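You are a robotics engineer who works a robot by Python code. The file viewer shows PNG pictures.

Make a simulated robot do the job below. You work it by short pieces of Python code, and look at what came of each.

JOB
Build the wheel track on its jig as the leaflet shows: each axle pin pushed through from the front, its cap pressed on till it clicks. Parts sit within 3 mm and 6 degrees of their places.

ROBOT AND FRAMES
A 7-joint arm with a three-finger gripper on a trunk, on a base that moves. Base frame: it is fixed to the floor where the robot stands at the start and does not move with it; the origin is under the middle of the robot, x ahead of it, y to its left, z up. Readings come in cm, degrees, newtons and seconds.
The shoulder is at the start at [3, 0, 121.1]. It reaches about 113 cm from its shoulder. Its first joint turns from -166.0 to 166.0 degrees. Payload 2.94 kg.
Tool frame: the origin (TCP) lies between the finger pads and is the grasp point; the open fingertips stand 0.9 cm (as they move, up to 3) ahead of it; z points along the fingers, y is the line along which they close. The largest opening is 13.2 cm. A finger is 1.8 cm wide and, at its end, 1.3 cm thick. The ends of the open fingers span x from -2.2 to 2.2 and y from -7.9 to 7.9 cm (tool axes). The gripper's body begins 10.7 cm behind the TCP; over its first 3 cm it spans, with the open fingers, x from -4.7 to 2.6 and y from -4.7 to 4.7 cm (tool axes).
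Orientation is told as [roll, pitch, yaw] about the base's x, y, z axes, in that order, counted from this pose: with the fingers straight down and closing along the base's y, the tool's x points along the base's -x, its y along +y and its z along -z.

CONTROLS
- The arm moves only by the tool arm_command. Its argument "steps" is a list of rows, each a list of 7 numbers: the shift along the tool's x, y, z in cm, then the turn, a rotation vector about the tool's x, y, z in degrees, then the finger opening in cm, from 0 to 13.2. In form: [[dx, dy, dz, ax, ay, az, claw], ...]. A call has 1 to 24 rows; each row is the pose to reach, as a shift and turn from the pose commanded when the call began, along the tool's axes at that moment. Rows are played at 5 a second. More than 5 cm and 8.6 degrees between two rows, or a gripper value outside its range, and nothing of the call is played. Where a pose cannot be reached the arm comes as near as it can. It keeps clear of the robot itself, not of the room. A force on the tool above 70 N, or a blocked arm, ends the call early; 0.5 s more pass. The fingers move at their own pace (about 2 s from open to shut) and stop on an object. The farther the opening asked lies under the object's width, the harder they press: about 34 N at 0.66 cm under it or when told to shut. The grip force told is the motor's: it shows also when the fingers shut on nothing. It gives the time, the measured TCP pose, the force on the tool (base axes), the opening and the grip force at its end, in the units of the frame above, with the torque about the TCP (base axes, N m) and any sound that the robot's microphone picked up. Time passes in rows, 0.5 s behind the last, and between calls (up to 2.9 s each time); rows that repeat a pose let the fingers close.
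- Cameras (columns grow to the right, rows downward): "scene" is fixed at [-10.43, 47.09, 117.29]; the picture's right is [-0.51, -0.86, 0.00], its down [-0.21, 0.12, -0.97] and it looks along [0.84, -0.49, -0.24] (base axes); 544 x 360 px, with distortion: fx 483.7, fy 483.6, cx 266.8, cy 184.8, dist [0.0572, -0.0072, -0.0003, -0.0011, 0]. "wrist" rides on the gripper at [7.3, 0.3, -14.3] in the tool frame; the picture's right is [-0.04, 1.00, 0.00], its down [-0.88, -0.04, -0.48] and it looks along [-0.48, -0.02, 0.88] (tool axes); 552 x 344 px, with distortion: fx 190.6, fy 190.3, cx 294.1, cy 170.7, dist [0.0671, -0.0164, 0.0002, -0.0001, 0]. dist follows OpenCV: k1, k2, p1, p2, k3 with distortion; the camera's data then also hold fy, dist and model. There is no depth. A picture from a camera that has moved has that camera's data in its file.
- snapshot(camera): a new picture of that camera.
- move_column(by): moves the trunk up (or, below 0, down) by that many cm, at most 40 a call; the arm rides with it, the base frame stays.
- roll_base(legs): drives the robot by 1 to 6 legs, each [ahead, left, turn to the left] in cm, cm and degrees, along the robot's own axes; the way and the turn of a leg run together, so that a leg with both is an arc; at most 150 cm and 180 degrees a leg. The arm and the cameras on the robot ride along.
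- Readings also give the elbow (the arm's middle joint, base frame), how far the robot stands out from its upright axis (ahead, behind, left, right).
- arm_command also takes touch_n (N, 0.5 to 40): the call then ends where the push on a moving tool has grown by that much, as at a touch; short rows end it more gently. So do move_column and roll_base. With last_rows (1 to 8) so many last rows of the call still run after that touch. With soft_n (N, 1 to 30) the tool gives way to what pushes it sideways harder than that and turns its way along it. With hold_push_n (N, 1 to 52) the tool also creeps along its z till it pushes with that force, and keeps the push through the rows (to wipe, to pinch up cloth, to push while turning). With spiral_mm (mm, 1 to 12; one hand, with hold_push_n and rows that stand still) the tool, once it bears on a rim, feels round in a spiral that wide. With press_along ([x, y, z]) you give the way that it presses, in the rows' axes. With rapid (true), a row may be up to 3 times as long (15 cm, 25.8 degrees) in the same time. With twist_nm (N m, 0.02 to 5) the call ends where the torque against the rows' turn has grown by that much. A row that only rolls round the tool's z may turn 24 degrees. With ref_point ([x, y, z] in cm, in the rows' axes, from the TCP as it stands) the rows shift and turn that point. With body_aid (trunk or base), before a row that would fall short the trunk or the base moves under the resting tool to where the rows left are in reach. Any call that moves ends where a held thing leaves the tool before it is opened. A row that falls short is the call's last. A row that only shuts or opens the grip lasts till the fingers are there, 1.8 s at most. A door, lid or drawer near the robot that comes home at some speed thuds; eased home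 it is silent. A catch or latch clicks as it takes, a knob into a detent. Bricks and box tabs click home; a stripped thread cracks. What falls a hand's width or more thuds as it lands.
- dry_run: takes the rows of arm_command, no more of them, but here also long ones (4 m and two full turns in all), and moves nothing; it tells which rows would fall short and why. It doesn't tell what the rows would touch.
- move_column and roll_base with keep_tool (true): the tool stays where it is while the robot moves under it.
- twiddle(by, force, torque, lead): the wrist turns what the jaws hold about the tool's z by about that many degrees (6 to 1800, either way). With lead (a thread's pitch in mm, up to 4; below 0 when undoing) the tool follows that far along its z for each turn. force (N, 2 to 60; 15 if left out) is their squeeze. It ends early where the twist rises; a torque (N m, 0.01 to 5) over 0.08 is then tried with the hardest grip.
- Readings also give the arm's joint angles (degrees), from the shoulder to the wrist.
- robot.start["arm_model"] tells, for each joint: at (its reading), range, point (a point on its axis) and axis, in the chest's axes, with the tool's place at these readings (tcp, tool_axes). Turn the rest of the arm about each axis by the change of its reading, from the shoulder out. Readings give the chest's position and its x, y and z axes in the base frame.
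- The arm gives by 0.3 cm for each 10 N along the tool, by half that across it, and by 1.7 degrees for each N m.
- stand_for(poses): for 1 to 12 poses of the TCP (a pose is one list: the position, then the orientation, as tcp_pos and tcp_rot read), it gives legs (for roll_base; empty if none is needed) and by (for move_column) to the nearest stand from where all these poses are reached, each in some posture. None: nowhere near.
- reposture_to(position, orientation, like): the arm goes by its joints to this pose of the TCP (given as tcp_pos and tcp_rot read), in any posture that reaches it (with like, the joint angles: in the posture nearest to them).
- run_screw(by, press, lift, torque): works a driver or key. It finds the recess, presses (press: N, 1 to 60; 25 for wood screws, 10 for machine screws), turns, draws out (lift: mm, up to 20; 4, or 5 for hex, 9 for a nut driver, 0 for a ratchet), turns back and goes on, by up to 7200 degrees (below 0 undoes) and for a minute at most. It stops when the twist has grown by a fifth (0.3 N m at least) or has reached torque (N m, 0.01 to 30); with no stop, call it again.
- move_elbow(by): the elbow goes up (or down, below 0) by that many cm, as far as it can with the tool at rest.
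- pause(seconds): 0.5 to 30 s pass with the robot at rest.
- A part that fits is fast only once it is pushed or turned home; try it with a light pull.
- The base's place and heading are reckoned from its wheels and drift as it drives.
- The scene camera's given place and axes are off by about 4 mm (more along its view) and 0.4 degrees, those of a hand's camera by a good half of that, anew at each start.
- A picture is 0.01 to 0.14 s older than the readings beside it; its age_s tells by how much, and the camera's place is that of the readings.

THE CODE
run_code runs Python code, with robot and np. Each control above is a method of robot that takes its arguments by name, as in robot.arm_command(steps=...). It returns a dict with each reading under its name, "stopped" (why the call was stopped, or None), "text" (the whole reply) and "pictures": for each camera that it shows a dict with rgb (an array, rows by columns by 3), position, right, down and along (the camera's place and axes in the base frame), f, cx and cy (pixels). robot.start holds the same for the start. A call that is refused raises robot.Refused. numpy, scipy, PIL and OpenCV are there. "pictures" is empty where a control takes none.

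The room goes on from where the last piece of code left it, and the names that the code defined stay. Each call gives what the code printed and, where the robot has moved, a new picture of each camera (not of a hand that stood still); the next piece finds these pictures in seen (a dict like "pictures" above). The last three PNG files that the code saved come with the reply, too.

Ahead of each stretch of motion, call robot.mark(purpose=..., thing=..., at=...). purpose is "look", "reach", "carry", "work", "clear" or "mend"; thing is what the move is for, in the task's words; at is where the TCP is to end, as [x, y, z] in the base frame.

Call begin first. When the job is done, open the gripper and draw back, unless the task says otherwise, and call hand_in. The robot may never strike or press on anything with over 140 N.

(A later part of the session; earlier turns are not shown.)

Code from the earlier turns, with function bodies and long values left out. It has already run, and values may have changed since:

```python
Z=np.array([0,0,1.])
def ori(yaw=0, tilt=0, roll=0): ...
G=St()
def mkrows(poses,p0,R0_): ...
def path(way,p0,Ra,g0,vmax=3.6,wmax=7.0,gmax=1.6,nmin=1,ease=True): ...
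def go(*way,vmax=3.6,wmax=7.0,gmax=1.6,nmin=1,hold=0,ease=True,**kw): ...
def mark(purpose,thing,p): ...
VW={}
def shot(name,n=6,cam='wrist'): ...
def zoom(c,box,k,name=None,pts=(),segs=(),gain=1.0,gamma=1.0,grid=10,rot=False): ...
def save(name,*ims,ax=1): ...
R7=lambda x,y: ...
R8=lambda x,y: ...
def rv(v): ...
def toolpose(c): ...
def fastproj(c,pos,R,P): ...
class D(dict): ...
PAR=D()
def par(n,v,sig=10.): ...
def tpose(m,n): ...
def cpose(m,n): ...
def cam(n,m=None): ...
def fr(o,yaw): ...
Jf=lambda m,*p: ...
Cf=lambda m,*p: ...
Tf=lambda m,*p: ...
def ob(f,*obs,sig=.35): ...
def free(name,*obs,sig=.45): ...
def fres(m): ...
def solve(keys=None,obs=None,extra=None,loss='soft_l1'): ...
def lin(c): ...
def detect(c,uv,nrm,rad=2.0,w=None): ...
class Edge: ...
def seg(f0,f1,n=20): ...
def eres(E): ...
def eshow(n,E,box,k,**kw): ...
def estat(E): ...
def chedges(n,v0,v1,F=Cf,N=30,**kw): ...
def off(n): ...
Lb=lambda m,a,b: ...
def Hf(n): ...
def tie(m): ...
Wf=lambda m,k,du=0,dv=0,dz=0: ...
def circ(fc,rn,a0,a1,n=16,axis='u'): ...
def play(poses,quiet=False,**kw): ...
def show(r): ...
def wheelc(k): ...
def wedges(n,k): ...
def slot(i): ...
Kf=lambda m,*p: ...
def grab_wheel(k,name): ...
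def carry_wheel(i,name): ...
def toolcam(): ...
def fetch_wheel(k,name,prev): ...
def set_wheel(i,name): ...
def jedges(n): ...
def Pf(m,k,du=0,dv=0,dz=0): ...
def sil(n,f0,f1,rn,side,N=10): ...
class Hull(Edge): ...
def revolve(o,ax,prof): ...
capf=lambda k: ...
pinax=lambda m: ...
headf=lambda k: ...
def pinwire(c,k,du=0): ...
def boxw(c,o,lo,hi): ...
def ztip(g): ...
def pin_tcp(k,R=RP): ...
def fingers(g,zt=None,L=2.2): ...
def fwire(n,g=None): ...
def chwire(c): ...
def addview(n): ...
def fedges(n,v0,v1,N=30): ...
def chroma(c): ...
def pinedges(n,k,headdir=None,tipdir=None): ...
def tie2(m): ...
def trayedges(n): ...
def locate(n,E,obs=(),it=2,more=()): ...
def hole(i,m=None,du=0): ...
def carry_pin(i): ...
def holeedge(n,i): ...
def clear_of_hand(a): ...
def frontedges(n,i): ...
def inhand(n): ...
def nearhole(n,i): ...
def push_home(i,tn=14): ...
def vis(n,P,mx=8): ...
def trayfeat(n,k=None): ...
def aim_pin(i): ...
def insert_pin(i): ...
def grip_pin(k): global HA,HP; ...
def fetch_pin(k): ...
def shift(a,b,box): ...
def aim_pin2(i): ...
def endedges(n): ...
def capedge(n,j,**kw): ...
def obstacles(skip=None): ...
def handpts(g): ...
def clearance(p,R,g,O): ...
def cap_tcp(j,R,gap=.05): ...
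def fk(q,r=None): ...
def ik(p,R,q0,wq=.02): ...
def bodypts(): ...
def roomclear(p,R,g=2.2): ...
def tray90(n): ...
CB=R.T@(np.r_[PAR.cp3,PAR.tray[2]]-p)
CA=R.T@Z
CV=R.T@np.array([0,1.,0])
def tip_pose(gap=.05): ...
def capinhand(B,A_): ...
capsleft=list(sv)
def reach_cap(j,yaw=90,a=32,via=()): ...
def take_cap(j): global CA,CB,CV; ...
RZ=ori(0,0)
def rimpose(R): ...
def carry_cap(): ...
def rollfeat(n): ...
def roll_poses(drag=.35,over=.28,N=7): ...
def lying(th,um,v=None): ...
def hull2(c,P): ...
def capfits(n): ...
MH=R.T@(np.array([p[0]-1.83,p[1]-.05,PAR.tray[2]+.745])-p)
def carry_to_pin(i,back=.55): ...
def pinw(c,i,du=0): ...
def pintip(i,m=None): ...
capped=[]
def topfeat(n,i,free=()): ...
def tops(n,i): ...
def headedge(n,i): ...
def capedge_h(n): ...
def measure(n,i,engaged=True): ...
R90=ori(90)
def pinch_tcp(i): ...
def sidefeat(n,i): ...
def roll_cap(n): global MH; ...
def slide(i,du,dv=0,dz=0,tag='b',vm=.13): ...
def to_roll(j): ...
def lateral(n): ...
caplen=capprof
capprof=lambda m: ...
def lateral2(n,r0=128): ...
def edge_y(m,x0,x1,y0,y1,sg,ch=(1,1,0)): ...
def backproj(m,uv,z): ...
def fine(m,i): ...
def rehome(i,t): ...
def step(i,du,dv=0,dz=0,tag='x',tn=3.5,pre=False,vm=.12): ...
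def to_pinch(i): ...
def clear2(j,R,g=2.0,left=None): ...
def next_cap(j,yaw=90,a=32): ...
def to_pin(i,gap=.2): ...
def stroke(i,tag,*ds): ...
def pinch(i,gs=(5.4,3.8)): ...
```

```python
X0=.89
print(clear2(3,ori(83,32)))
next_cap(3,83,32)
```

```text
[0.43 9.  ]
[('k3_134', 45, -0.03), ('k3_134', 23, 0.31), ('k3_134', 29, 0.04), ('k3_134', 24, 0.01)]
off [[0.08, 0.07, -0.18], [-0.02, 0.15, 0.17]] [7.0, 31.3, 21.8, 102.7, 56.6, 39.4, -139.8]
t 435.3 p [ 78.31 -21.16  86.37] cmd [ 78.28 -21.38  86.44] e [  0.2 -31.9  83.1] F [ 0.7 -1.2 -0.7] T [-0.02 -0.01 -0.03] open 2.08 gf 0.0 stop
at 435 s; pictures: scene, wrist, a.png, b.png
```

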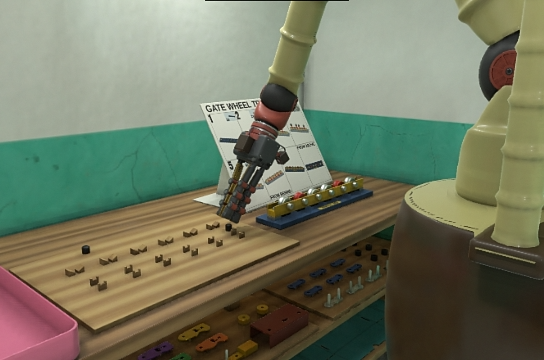

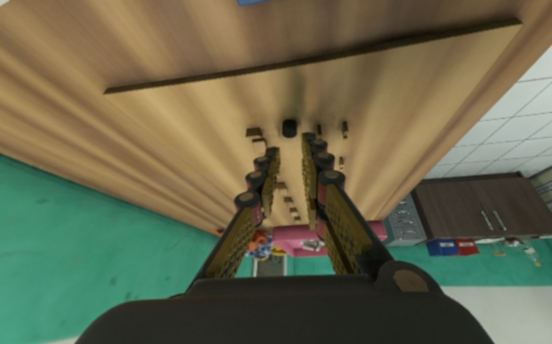

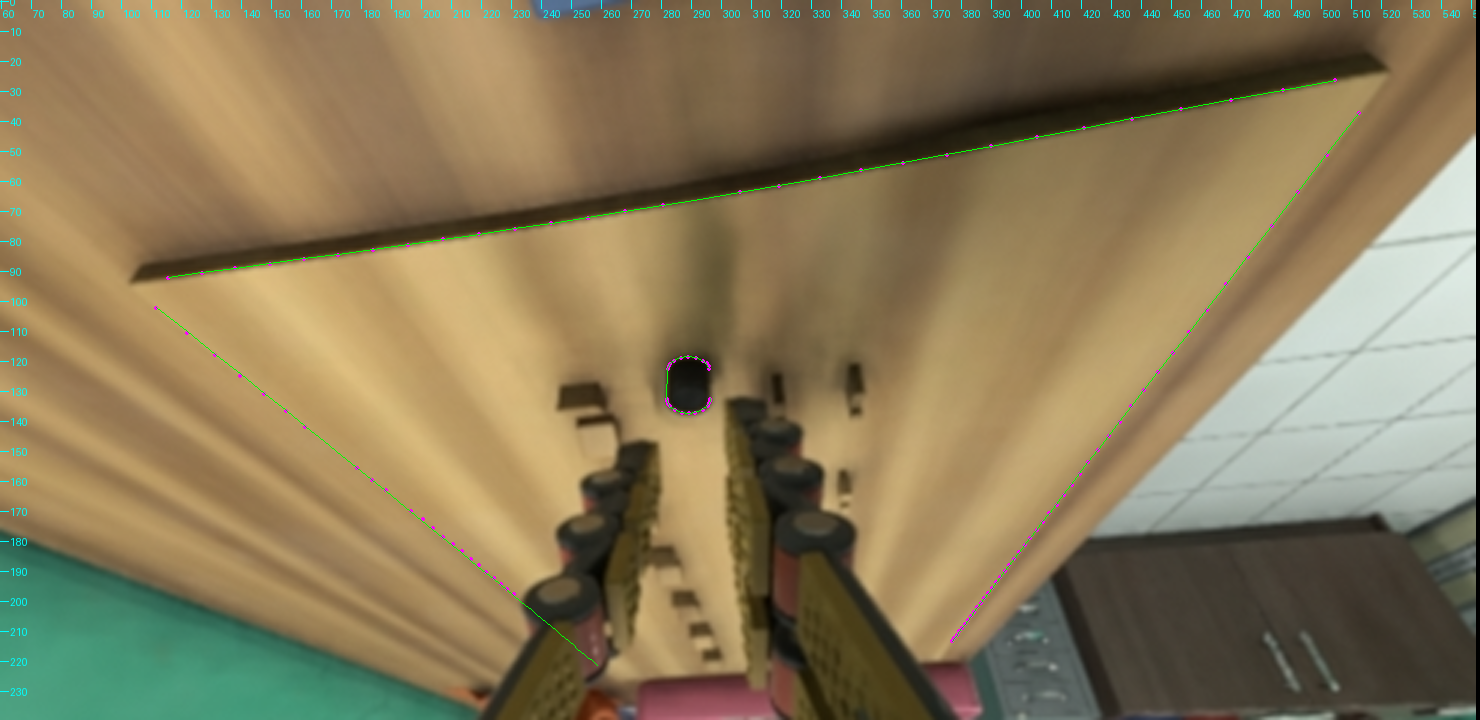

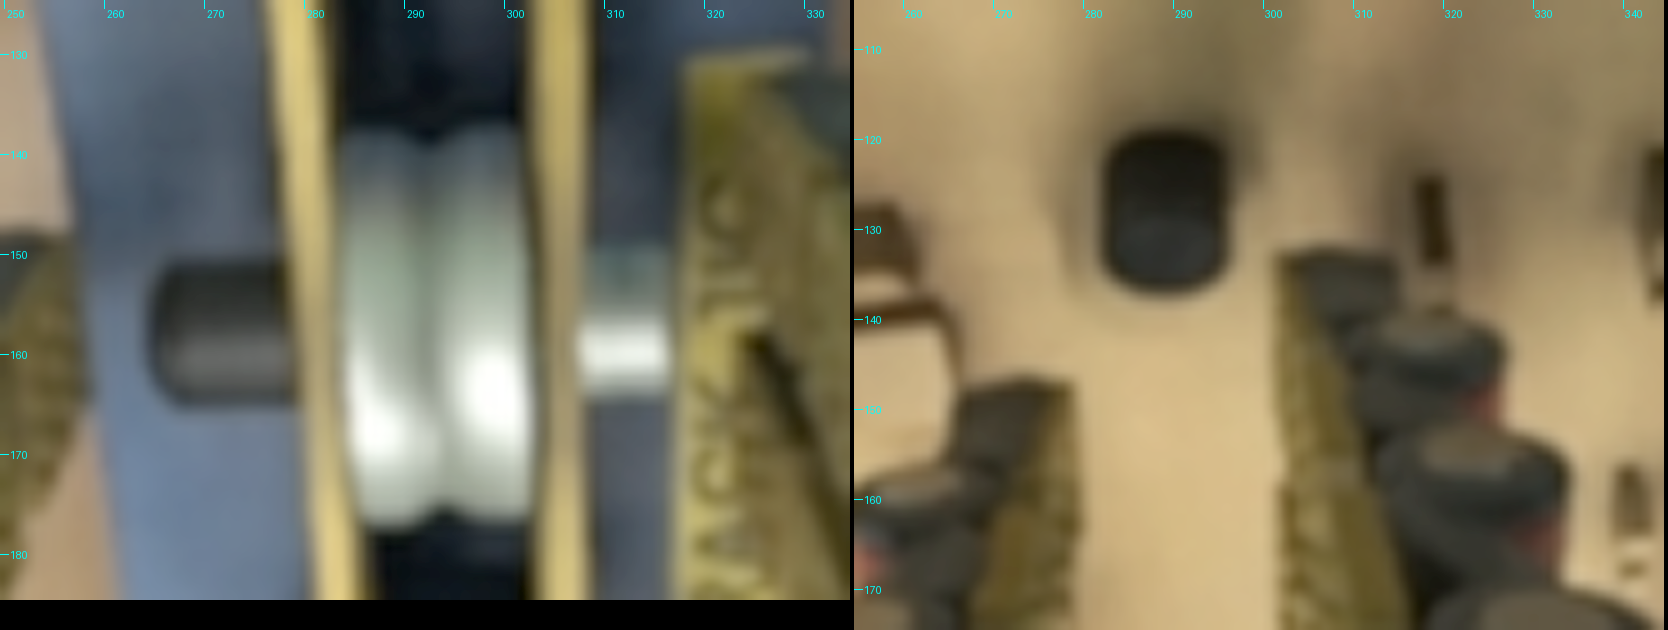

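```python
X0=.86;G.w=cap_tcp(3,tpose(PAR,G.n)[1])-G.off
r=take_cap(3)
```

```text
t 437.4 p [ 78.28 -21.49  84.54] cmd [ 78.27 -21.57  84.6 ] e [  0.2 -32.   83.1] F [0.9 0.1 0.7] T [-0.   -0.01 -0.01] open 2.08 gf 0.0 stop 
base [ 1.09 -0.06  3.81] pivot [ 0.52 -0.06  2.9 ] [ 0.04 -0.17 -0.18]
Traceback (most recent call last):
  File "code142", line 3, in <module>
    r=take_cap(3)
  File "code61", line 18, in take_cap
    pv=CB+1.08*CA;assert .5<pv[0]<.87 and pv[2]<2.88 and abs(pv[1])<.25
                         ^^^^^^^^^^^^^^^^^^^^^^^^^^^^^^^^^^^^^^^^^^^^^^
AssertionError
at 437 s; pictures: scene, wrist
```

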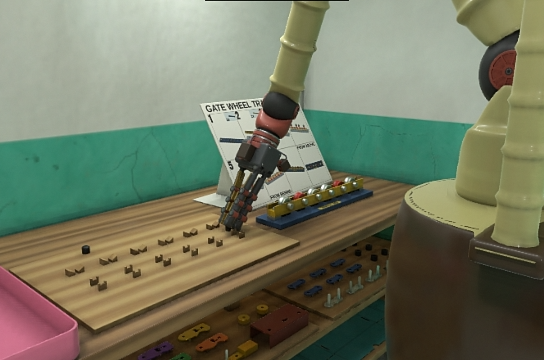

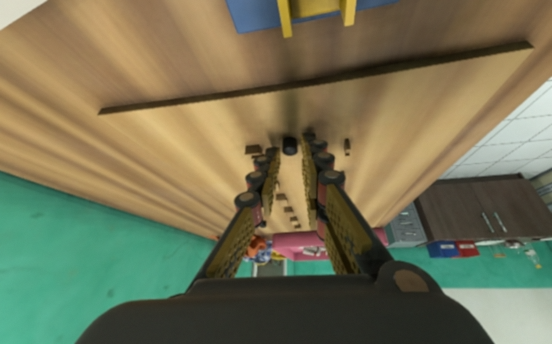

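```python
def grip_cap(j,shift=0.):
    global CB,CA,CV
    if shift:
        h=G.R[:,2]*[1,1,0];h/=np.linalg.norm(h);r=go((G.p+h*shift,None,None),vmax=.15,touch_n=3)
    n=G.n+'b%d'%len(VW);shot(n,4);addview(n);E=tray90(n)+[capedge(n,j)];locate(n,E,it=3)
    p,R=tpose(PAR,n);CB=R.T@(np.r_[PAR['cp%d'%j],PAR.tray[2]]-p);CA=R.T@Z;CV=np.cross([0,1,0],CA);CV*=-np.sign(CV[0]);pv=CB+1.08*CA;print('pivot',pv.round(2),off(n)[0].round(2))
    save('b.png',zoom(VW[n],(265,120,320,170),12,gamma=.8,segs=[list(capedge(n,j).uv(PAR)[0])]))
    assert .63<pv[0]<.84 and pv[2]<2.88 and abs(pv[1])<.25
    CB[1]=-.05;G.off=off(n)[0]
    r=go((None,None,1.05),gmax=5,hold=1);capsleft.remove(j)
    shot(n+'c',4);save('b.png',zoom(VW[n],(265,120,320,170),12,gamma=.8,segs=[list(capedge(n,j).uv(PAR)[0])]),zoom(VW[n+'c'],(265,120,320,170),12,gamma=.8,segs=[capinhand(CB,CA)]))
grip_cap(3,.23)
```

```text
t 438.5 p [ 78.24 -21.22  84.55] cmd [ 78.3  -21.34  84.6 ] e [  0.2 -32.   83.1] F [-0.2 -0.6 -0.4] T [ 0.03  0.03 -0.03] open 2.08 gf 0.0 stop 
pivot [ 0.76 -0.11  2.85] [-0.01 -0.16 -0.09]
t 440.0 p [ 78.24 -21.26  84.52] cmd [ 78.3  -21.34  84.6 ] e [  0.3 -31.9  82.9] F [-0.5 -0.8  0.2] T [ 0.02 -0.02 -0.03] open 1.47 gf 17.4 stop 
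   | mean force: [0.15, 0.05, 0.22]
at 440 s; pictures: scene, wrist, b.png
```

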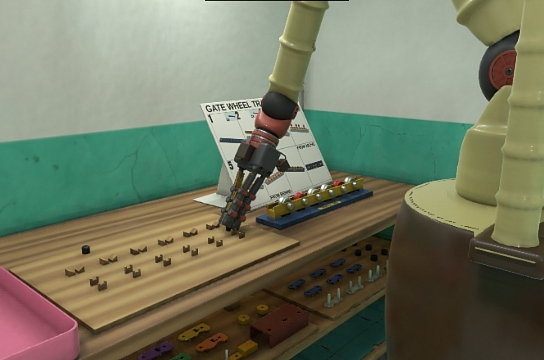

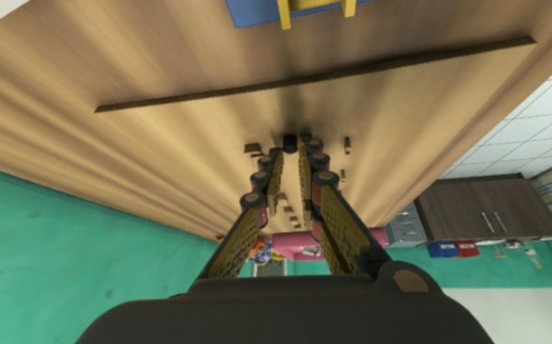

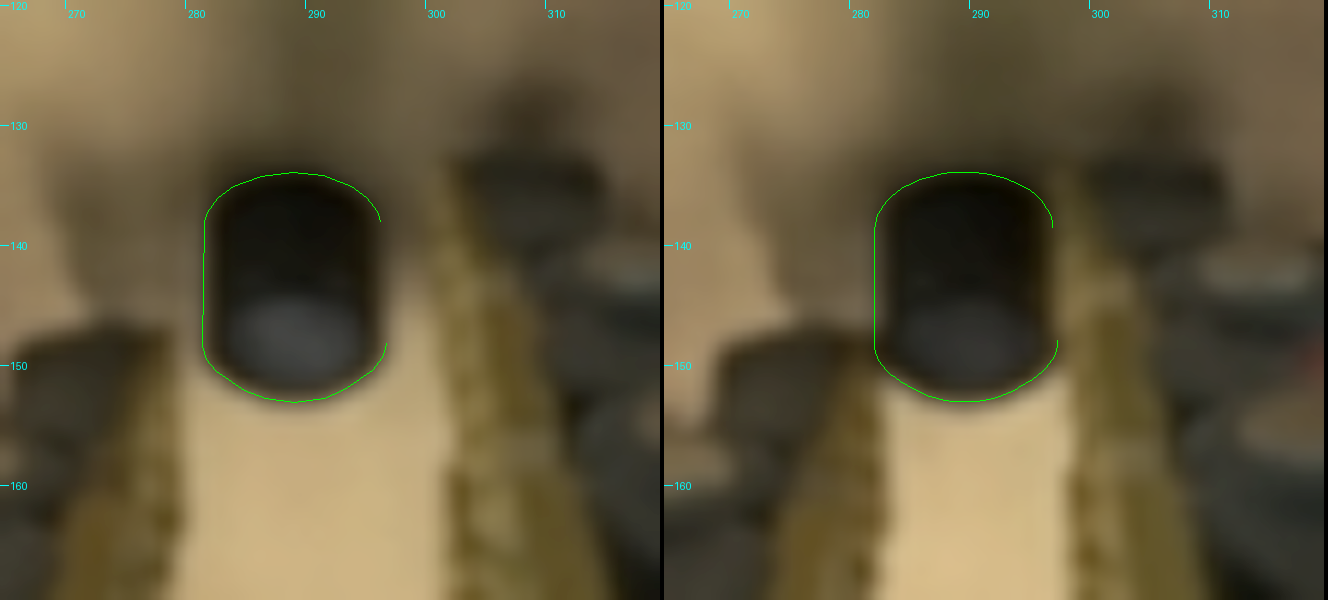

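```python
n=to_roll(3)
l=caplen(n);print(np.round(l,2));assert 132.5<l[0]<136.5
r=roll_cap(n)
for m in('r1c','r4f','rr6f','rr2f',n+'f'): print(m,np.round(caplen(m),2),VW[m]['cmd'][0].round(2),tpose(PAR,m)[0].round(2))
save('a.png',*[zoom(VW[m],(270,125,310,165),11,gamma=.6) for m in('r4f','rr6f','rr2f',n+'f')])
```

```text
t 443.7 p [ 87.65 -22.19  85.44] cmd [ 87.55 -22.25  85.39] e [ 0.2 14.9  0.2] F [-0.7  0.4  0.1] T [ 0.03 -0.04 -0.02] open 1.47 gf 17.9 stop 
[[0.04, -0.05, -0.09], [0.15, -0.03, 0.21]] [-5.3, 53.2, 2.4, 80.7, 1.7, 58.2, 3.9]
[133.99 152.77  18.78]
t 445.7 p [ 87.51 -22.06  84.39] cmd [ 87.52 -22.21  84.47] e [ 0.1 15.   0.2] F [-0.2 -0.  -0.1] T [ 0.02  0.01 -0.01] open 1.47 gf 16.7 stop stopped in row 7: the force on the tool changed by as much a
touch dz [ 0.01 -0.01 -0.06]
t 447.7 p [ 87.77 -22.04  83.98] cmd [ 87.8  -22.22  83.93] e [-0.1  0.  -0.1] F [-0.3  0.9  4.2] T [ 0.1   0.08 -0.02] open 1.47 gf 16.8 stop 
th0 47.1 MH [ 1.83 -0.05  2.6 ] off [[-0.07, 0.09, 0.03], [-0.1, -0.06, -0.05]]
r1c [134.85 152.28  17.43] [ 87.69 -22.24  83.94] [ 87.62 -22.21  84.04]
r4f [136.38 154.    17.62] [ 87.72 -22.27  83.91] [ 87.64 -22.15  83.95]
rr6f [134.2  151.61  17.41] [ 87.76 -22.22  84.09] [ 87.64 -22.25  84.16]
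rr2f [134.96 152.68  17.72] [ 87.84 -22.19  83.87] [ 87.67 -22.12  83.96]
rr3f [134.13 152.11  17.98] [ 87.8  -22.22  83.93] [ 87.74 -22.12  83.96]
at 448 s; pictures: scene, wrist, b.png, a.png
```

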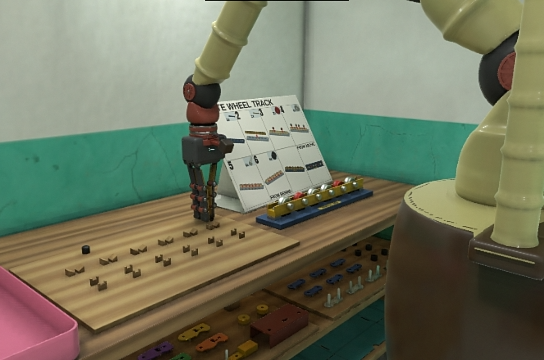

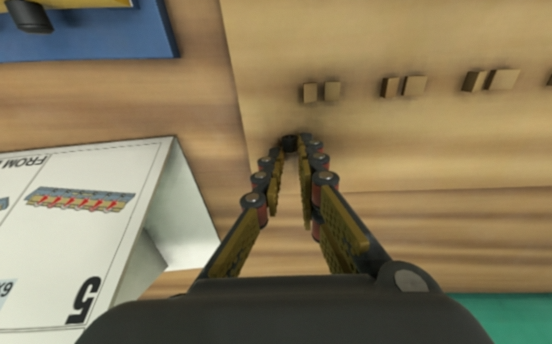

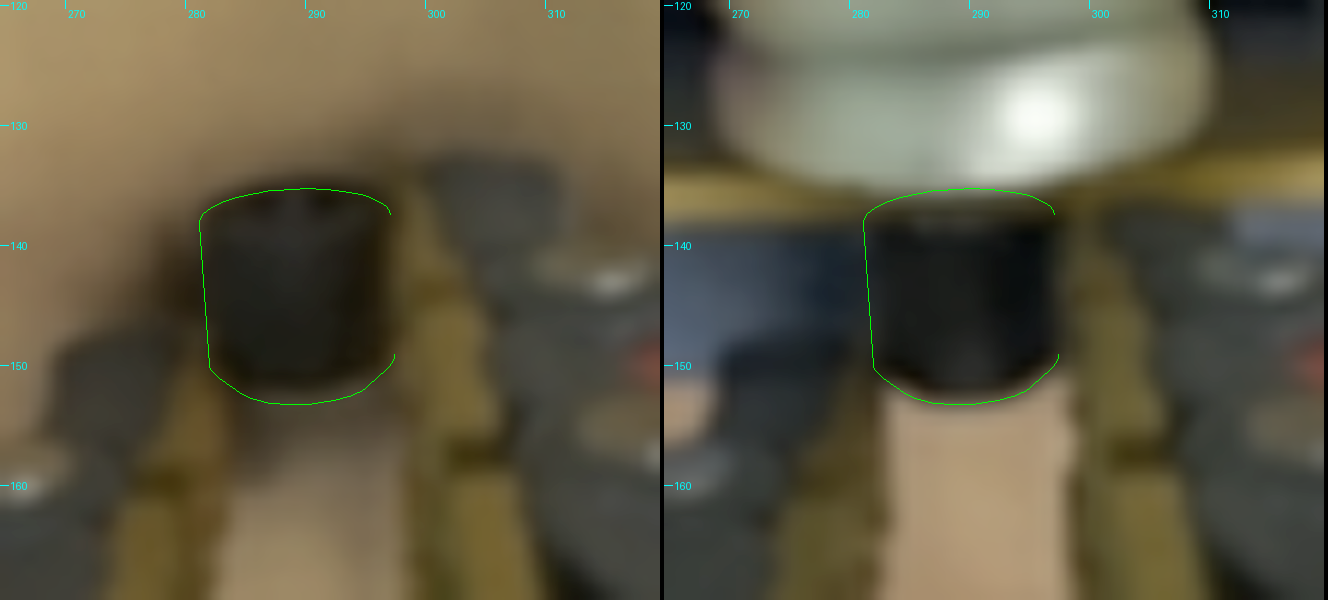

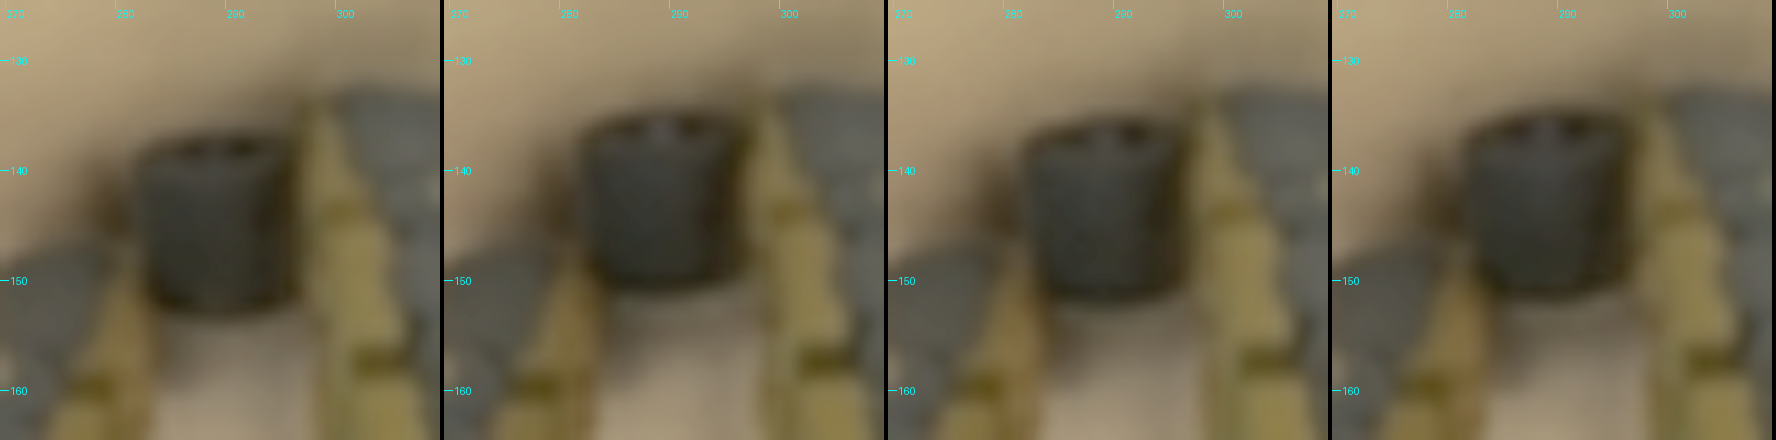

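```python
def to_pin(i,gap=.2):
    tip=pintip(i);true=np.array([tip[0]+MH[0]+gap,tip[1]-.02,tip[2]+MH[2]+.05]);G.off=np.array([-.08,.08,0.]);t=true-G.off
    mark('carry','cap',true);p=G.p.copy()
    way=[(p+[-.4,0,2.2],None,None),([82.6,-27,86.8],None,None),([81.7,t[1]+2.5,t[2]+.15],None,None),(t+[1.3,0,0],RZ,None)]
    ps=path(way,G.p,G.R,G.g,3.4,7,1.6,1,True)+[(t+[x,0,0],RZ,G.g) for x in(.9,.55,.25,.08,0)]
    tx=robot.dry_run(steps=mkrows(ps,G.p,G.R))['text'];assert 'every row is in reach' in tx,tx
    r=play(ps);assert 'out of reach' not in r['text'] and not r['stopped']
    n='m%da'%i;shot(n,10);addview(n);d,E=measure(n,i,engaged=True);uh,uw=fine(n,i)
    print('pin px',round(lateral2(n),2),'true',tpose(PAR,n)[0].round(3),'wanted',true.round(3),'pin out %.3f'%(uh-uw+3.42),r['joint angles'])
    save('a.png',eshow(n,E,(0,40,552,220),3))
    save('b.png',zoom(VW[n],(264,78,314,158),9,gamma=.55),*[zoom(VW[m],(274,120,306,158),18,gamma=.55) for m in(n,'m4a')])
MH[:]=[1.91,-.04,2.62]
to_pin(5)
```

```text
t 452.3 p [ 80.05 -58.79  86.33] cmd [ 80.02 -58.83  86.38] e [ 0.   0.  -0.1] F [-0.3  0.6  1.2] T [ 0.01  0.01 -0.02] open 1.47 gf 17.3 stop 
m5a off [[-0.07, 0.01, -0.1], [-0.01, 0.0, -0.13]] pin shift [-0.054  0.025] cap shift [-0.015  0.005] mouth-tip [ 0.279 -0.143 -0.053]
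pin px 289.96 true [ 79.947 -58.814  86.281] wanted [ 79.937 -58.748  86.384] pin out -0.020 [28.2, 41.2, 9.9, 91.5, 0.2, 37.0, -28.3]
at 452 s; pictures: scene, wrist, a.png, b.png
```

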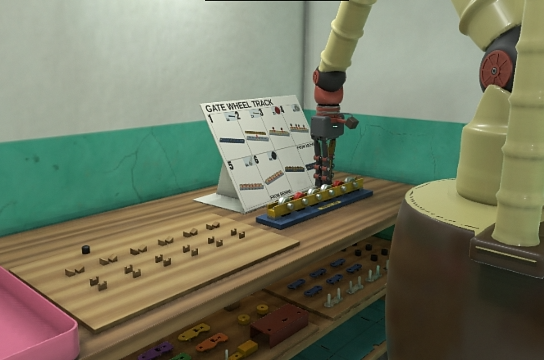

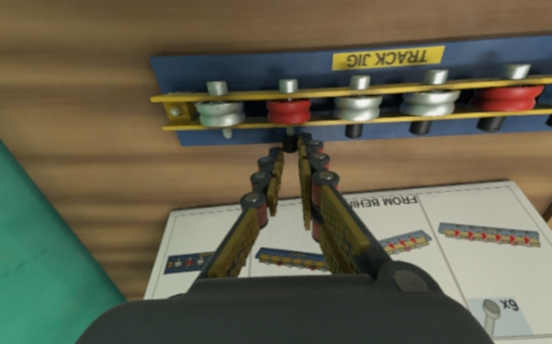

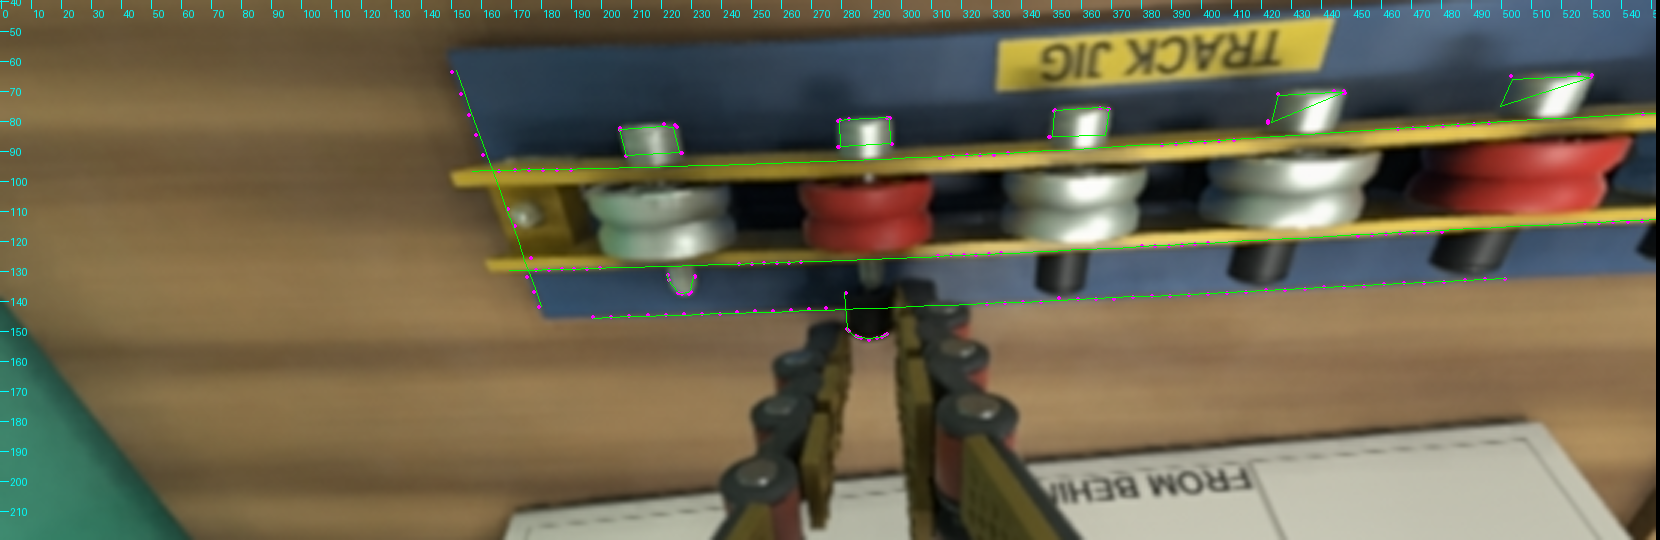

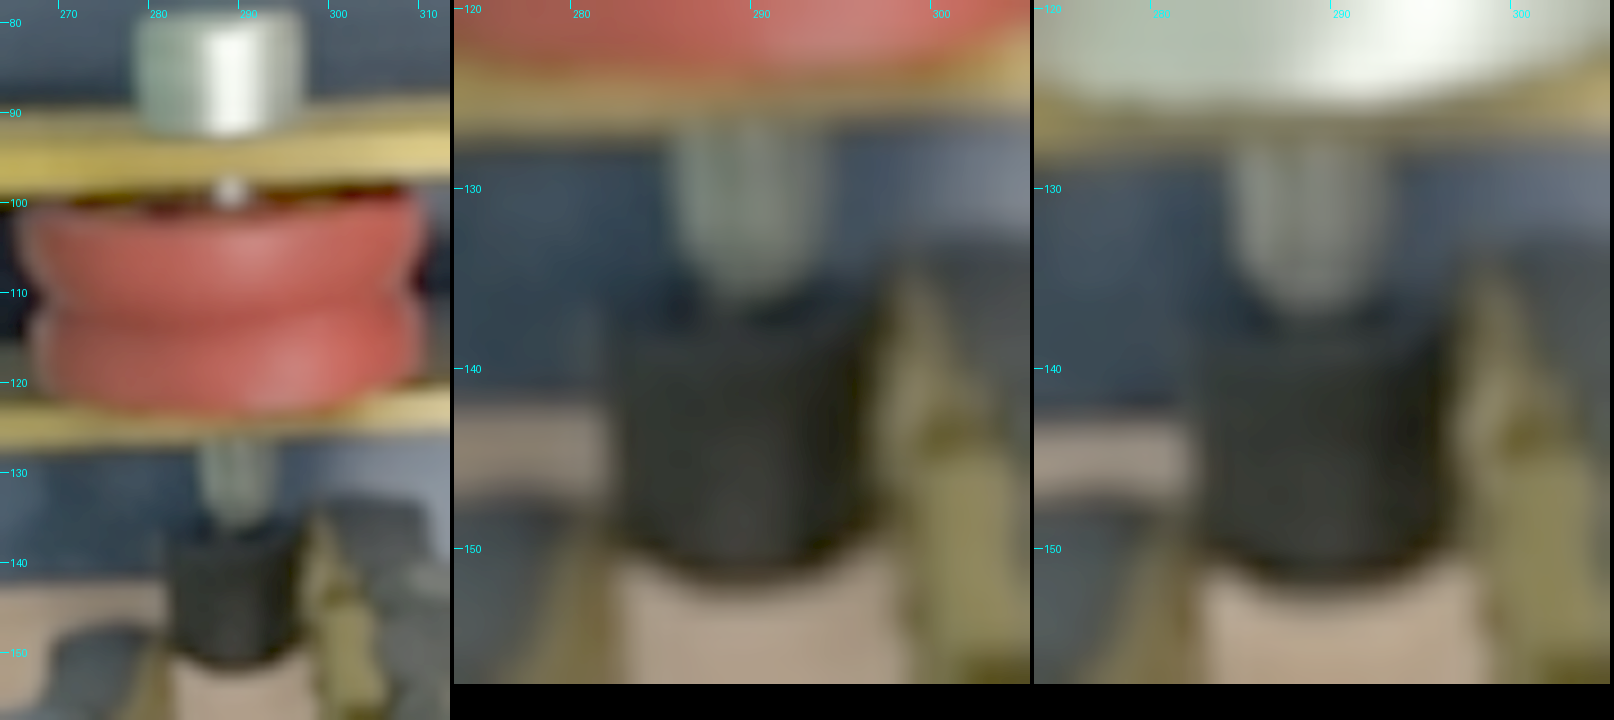

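```python
n=stroke(5,'b',np.array([-.1,.12,.07]),np.array([-.22,.12,.07]));print(lateral2(n,129))
```

```text
t 453.0 p [ 79.77 -58.6   86.37] cmd [ 79.8  -58.71  86.45] e [ 0.   0.  -0.1] F [ 0.1  0.4 -0.3] T [ 0.04 -0.05  0.01] open 1.47 gf 17.1 stop 
m5b off [[-0.1, 0.08, -0.02], [-0.02, -0.07, -0.11]] pin shift [-0.072  0.04 ] cap shift [-0.01   0.015] mouth-tip [0.046 0.042 0.101]
true [ 79.698 -58.624  86.437] pin out -0.055
287.8021696651169
at 453 s; pictures: scene, wrist, b.png
```

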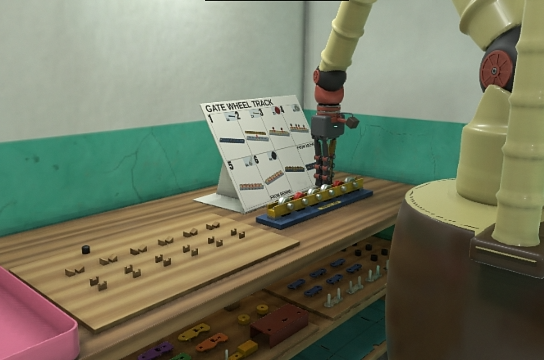

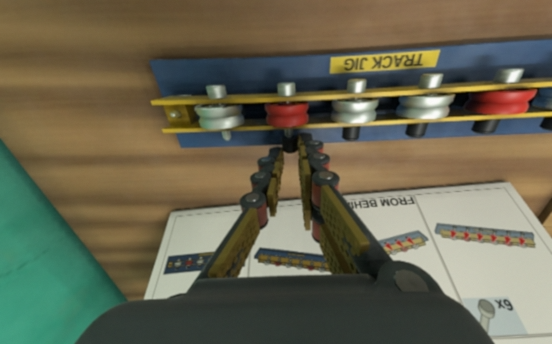

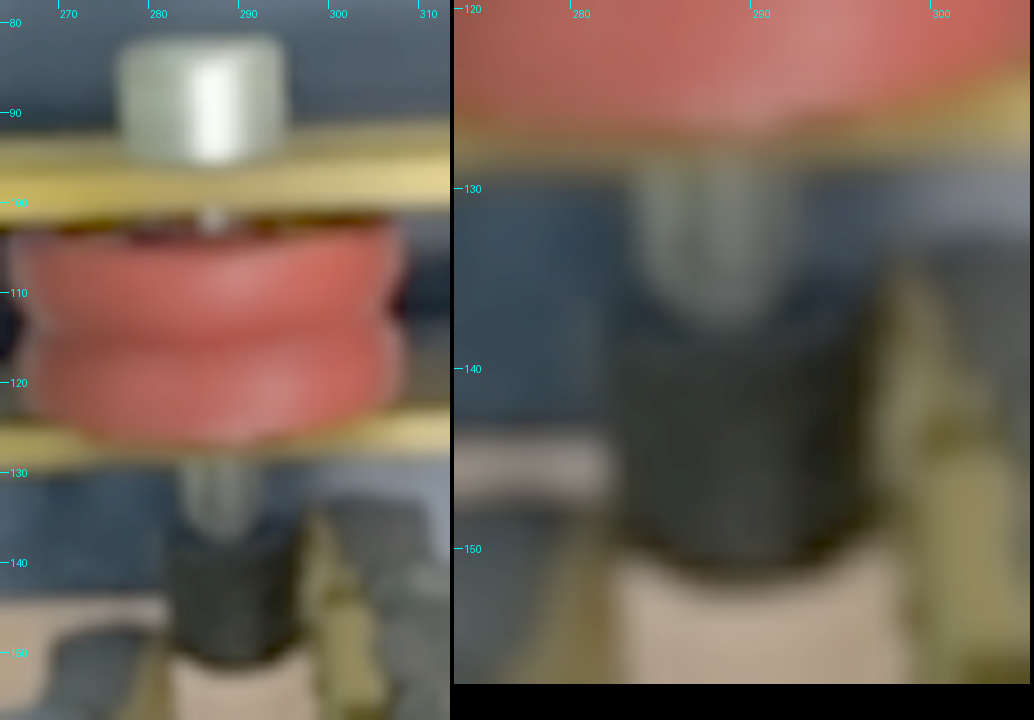

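```python
n=stroke(5,'c',np.array([-.03,-.05,-.03]),np.array([-.21,-.05,-.03]))
```

```text
t 454.0 p [ 79.52 -58.81  86.37] cmd [ 79.59 -58.76  86.42] e [ 0.   0.  -0.1] F [-0.6 -0.2  1.1] T [-0.02 -0.02 -0.04] open 1.47 gf 16.9 stop 
m5c off [[-0.1, 0.08, -0.08], [-0.01, 0.0, -0.11]] pin shift [-0.12   0.019] cap shift [-0.011  0.033] mouth-tip [-0.115  0.024  0.007]
true [ 79.49  -58.681  86.34 ] pin out -0.092
at 454 s; pictures: scene, wrist, b.png
```

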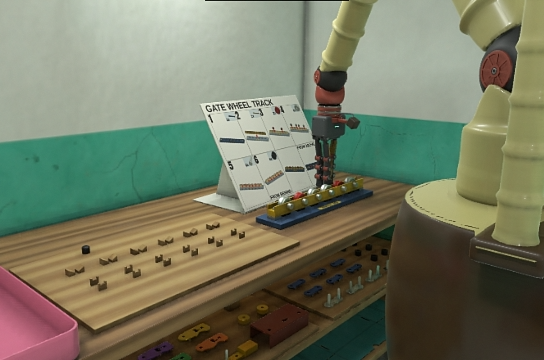

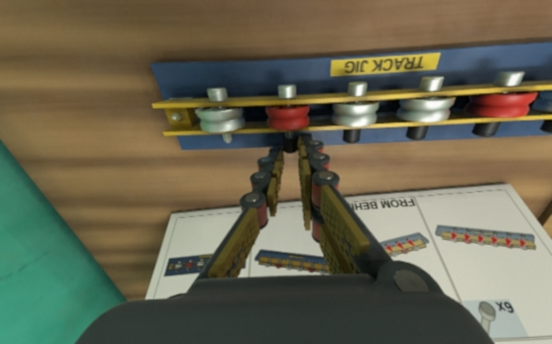

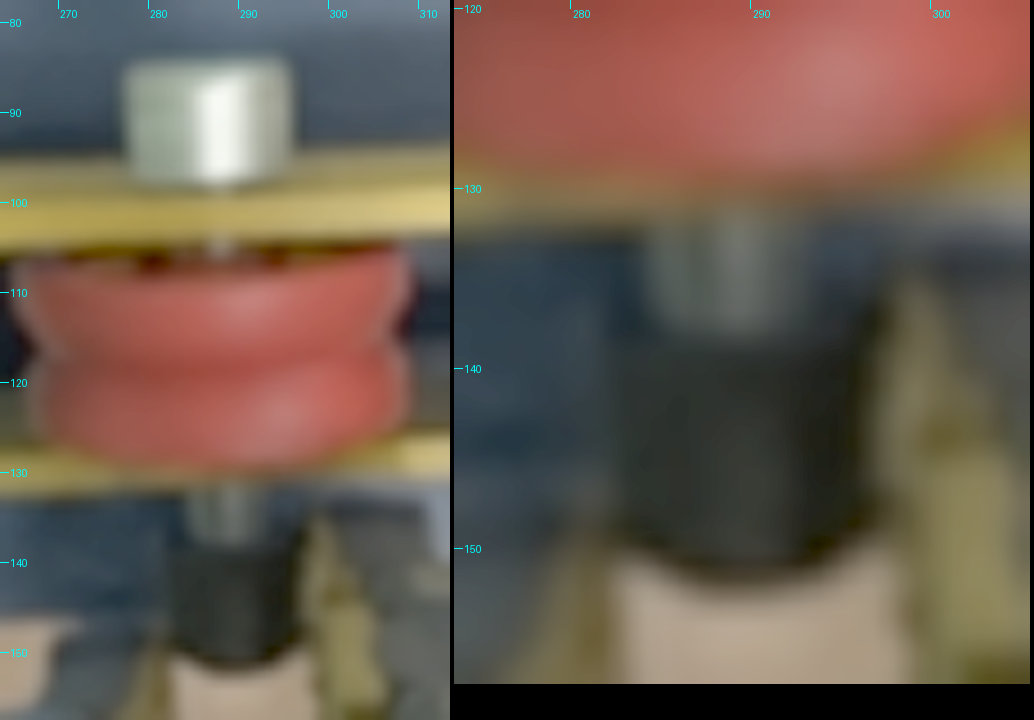

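```python
n=stroke(5,'d',np.array([0,-.025,.055]),np.array([-.14,-.025,.055]))
```

```text
t 454.8 p [ 79.35 -58.76  86.27] cmd [ 79.45 -58.78  86.48] e [ 0.   0.  -0.1] F [1.2 0.4 0. ] T [-0.03 -0.03 -0.01] open 1.47 gf 16.9 stop 
m5d off [[-0.11, 0.05, -0.14], [0.09, -0.08, -0.1]] pin shift [-0.119  0.014] cap shift [-0.009  0.034] mouth-tip [-0.271 -0.016  0.005]
true [ 79.335 -58.73   86.341] pin out -0.110
at 455 s; pictures: scene, wrist, b.png
```

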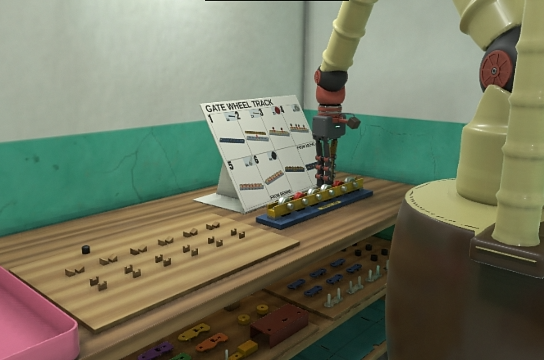

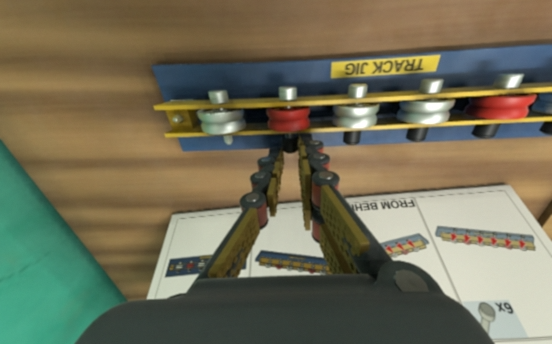

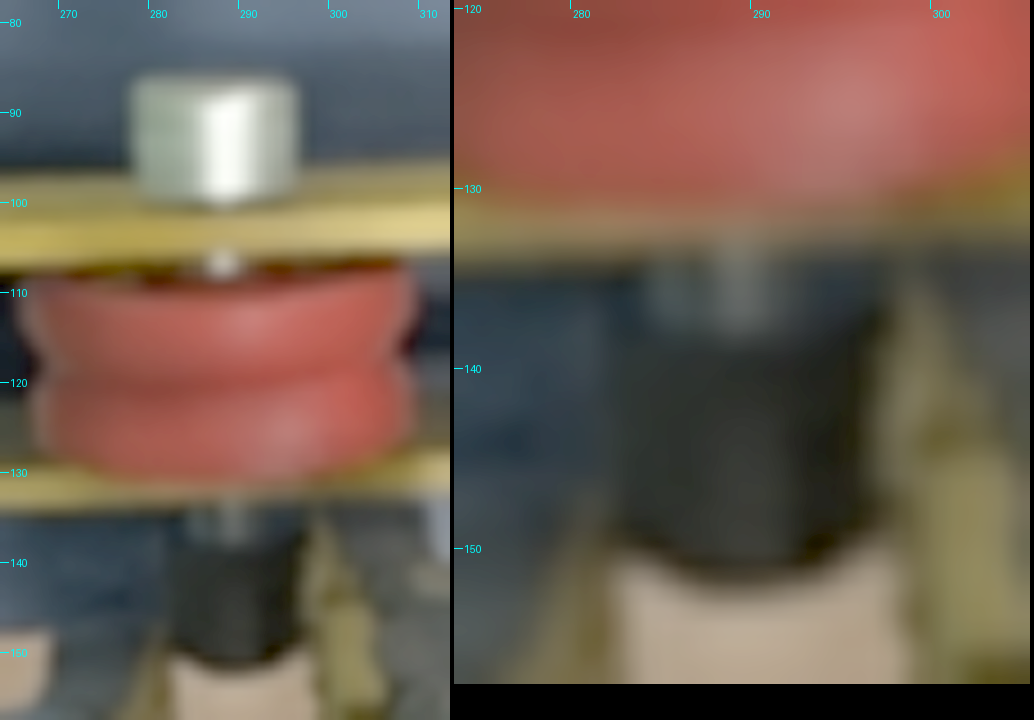

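```python
n=stroke(5,'e',np.array([-.06,0,.025]),np.array([-.21,0,.025]))
```

```text
t 455.5 p [ 79.19 -58.73  86.37] cmd [ 79.24 -58.78  86.5 ] e [ 0.   0.  -0.1] F [ 0.1 -0.3  0. ] T [-0.01 -0.03  0.02] open 1.47 gf 17.1 stop 
m5e off [[-0.1, 0.12, -0.06], [0.08, -0.07, -0.13]] pin shift [-0.177  0.022] cap shift [-0.01   0.034] mouth-tip [-0.413  0.041  0.107]
true [ 79.134 -58.666  86.443] pin out -0.158
at 456 s; pictures: scene, wrist, b.png
```

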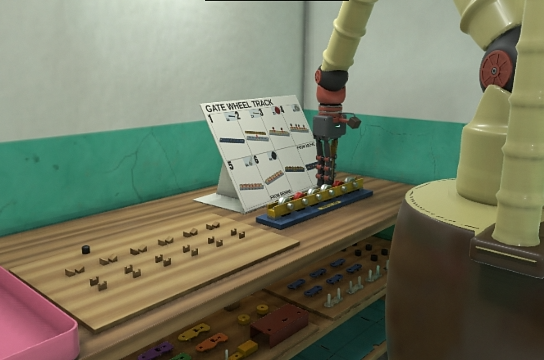

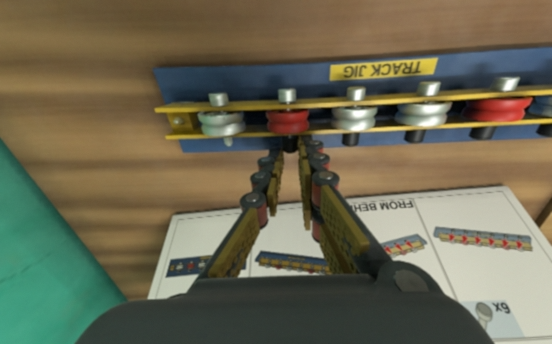

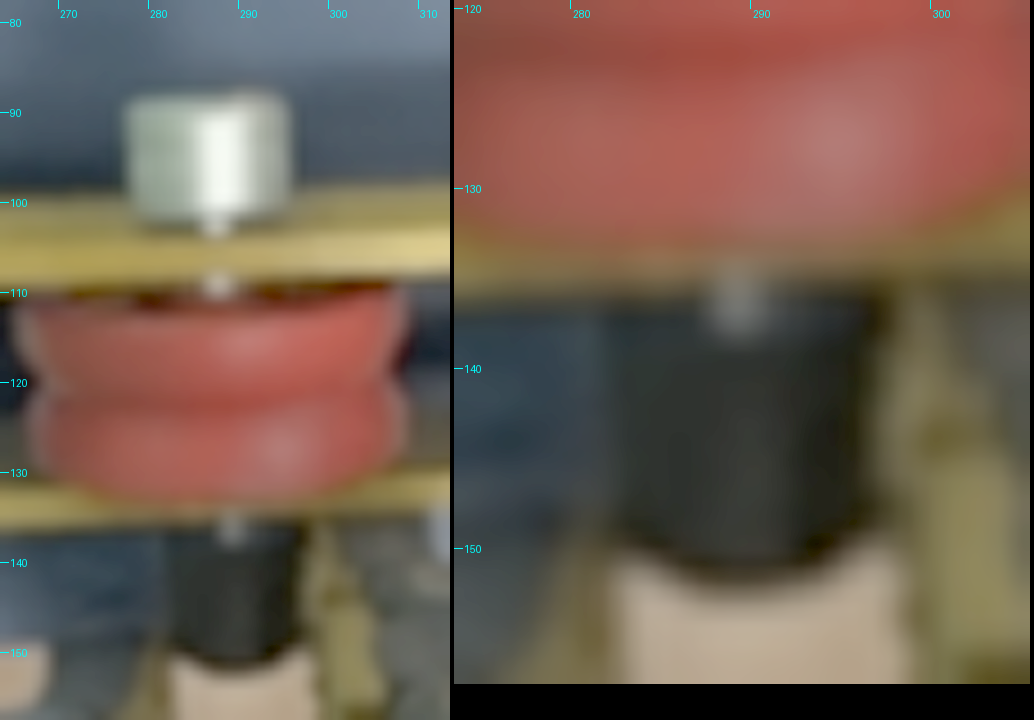

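```python
n=stroke(5,'f',np.array([.01,-.035,-.045]))
```

```text
t 456.2 p [ 79.19 -58.68  86.35] cmd [ 79.25 -58.82  86.46] e [ 0.   0.  -0.1] F [ 0.2 -0.7 -0.4] T [-0.02 -0.    0.  ] open 1.47 gf 16.8 stop 
m5f off [[-0.12, 0.06, -0.1], [0.02, -0.07, -0.12]] pin shift [-0.172  0.03 ] cap shift [-0.012  0.047] mouth-tip [-0.423 -0.049  0.027]
true [ 79.127 -58.759  86.363] pin out -0.164
at 456 s; pictures: scene, wrist, b.png
```

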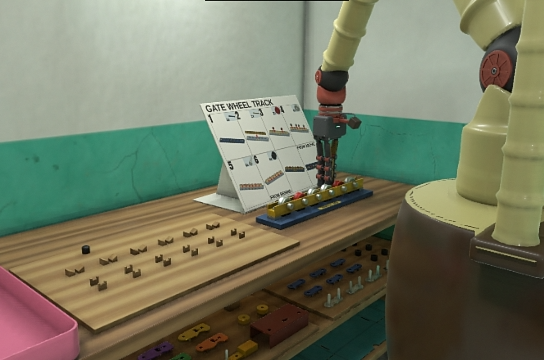

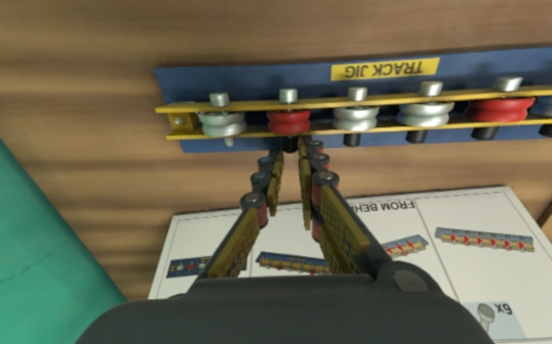

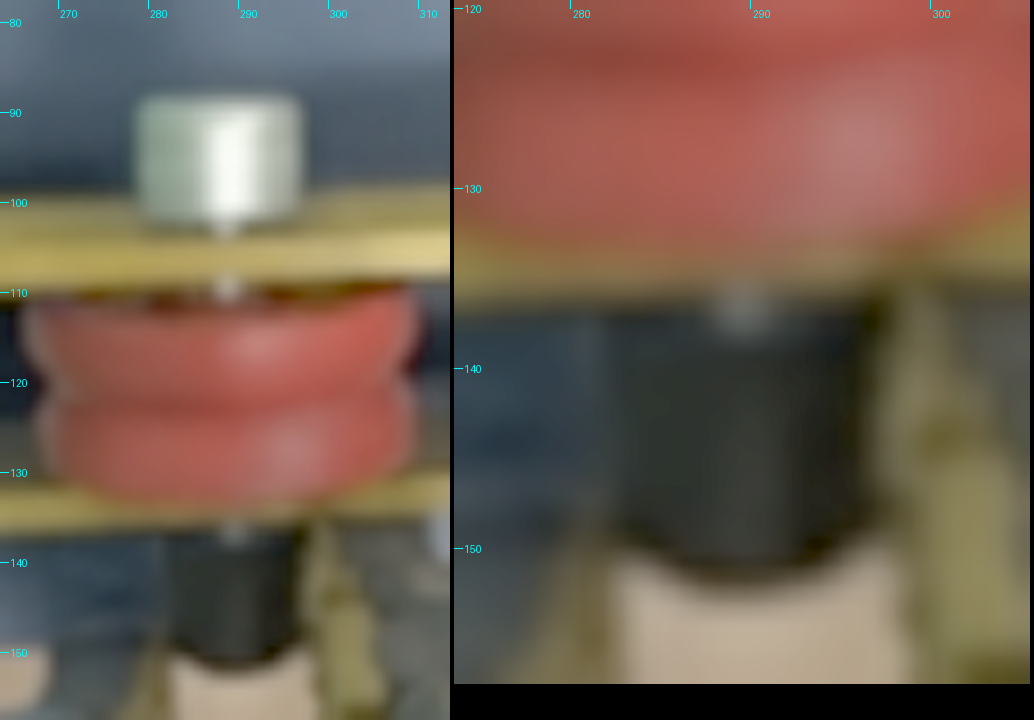

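```python
n=stroke(5,'g',np.array([-.08,.02,.015]))
```

```text
t 456.7 p [ 79.15 -58.63  86.35] cmd [ 79.17 -58.8   86.47] e [ 0.   0.  -0.1] F [ 0.1 -0.1 -0.7] T [ 0.02  0.01 -0.02] open 1.47 gf 17.5 stop 
m5g off [[-0.08, 0.09, -0.11], [0.01, -0.07, -0.11]] pin shift [-0.207  0.038] cap shift [-0.011  0.053] mouth-tip [-0.425 -0.002  0.029]
true [ 79.09  -58.708  86.365] pin out -0.198
at 457 s; pictures: scene, wrist, b.png
```

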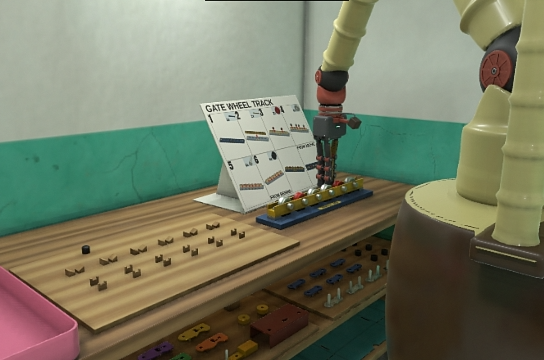

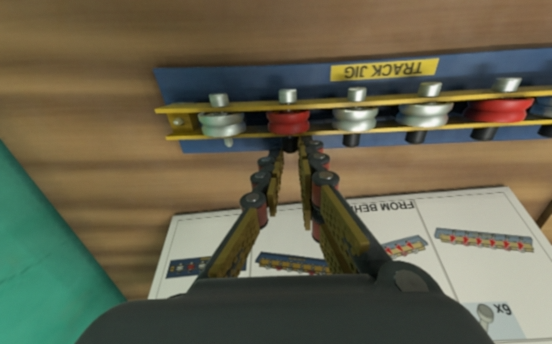

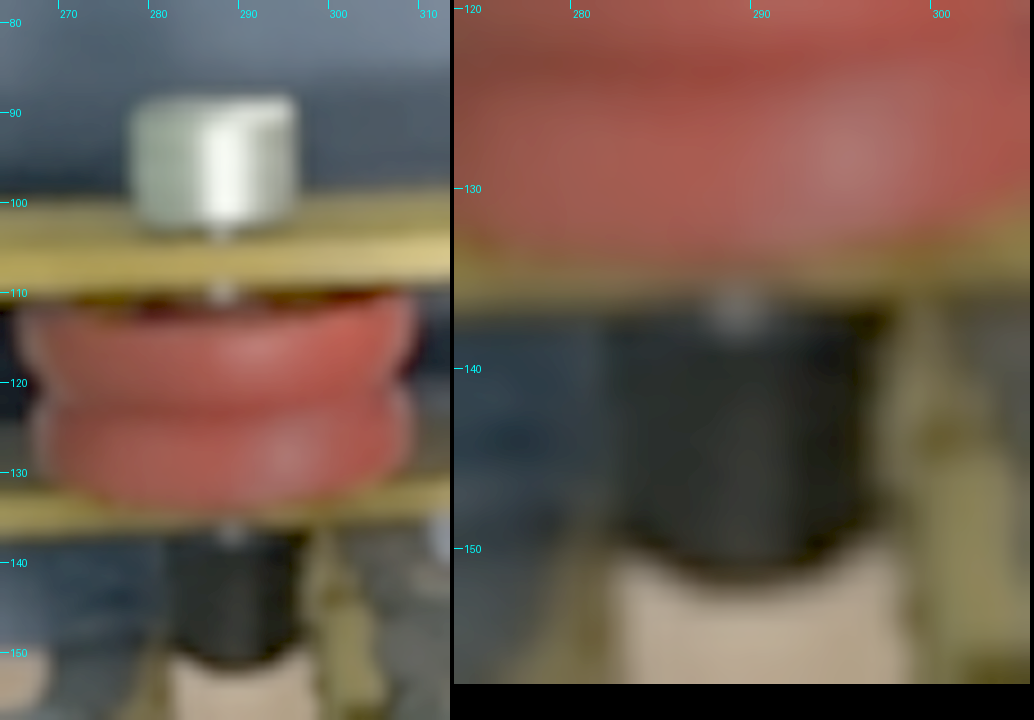

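```python
n=stroke(5,'h',np.array([.01,-.012,.06]),np.array([.01,-.012,.06]),np.array([-.055,-.012,.06]))
```

```text
t 457.6 p [ 79.11 -58.67  86.49] cmd [ 79.11 -58.81  86.53] e [ 0.   0.  -0.1] F [ 0.7 -0.1 -0.3] T [ 0.   -0.02  0.03] open 1.47 gf 16.6 stop 
m5h off [[-0.12, 0.09, -0.08], [0.03, -0.05, -0.1]] pin shift [-0.18   0.014] cap shift [-0.013  0.045] mouth-tip [-0.548  0.004  0.116]
true [ 78.994 -58.719  86.451] pin out -0.174
at 458 s; pictures: scene, wrist, b.png
```

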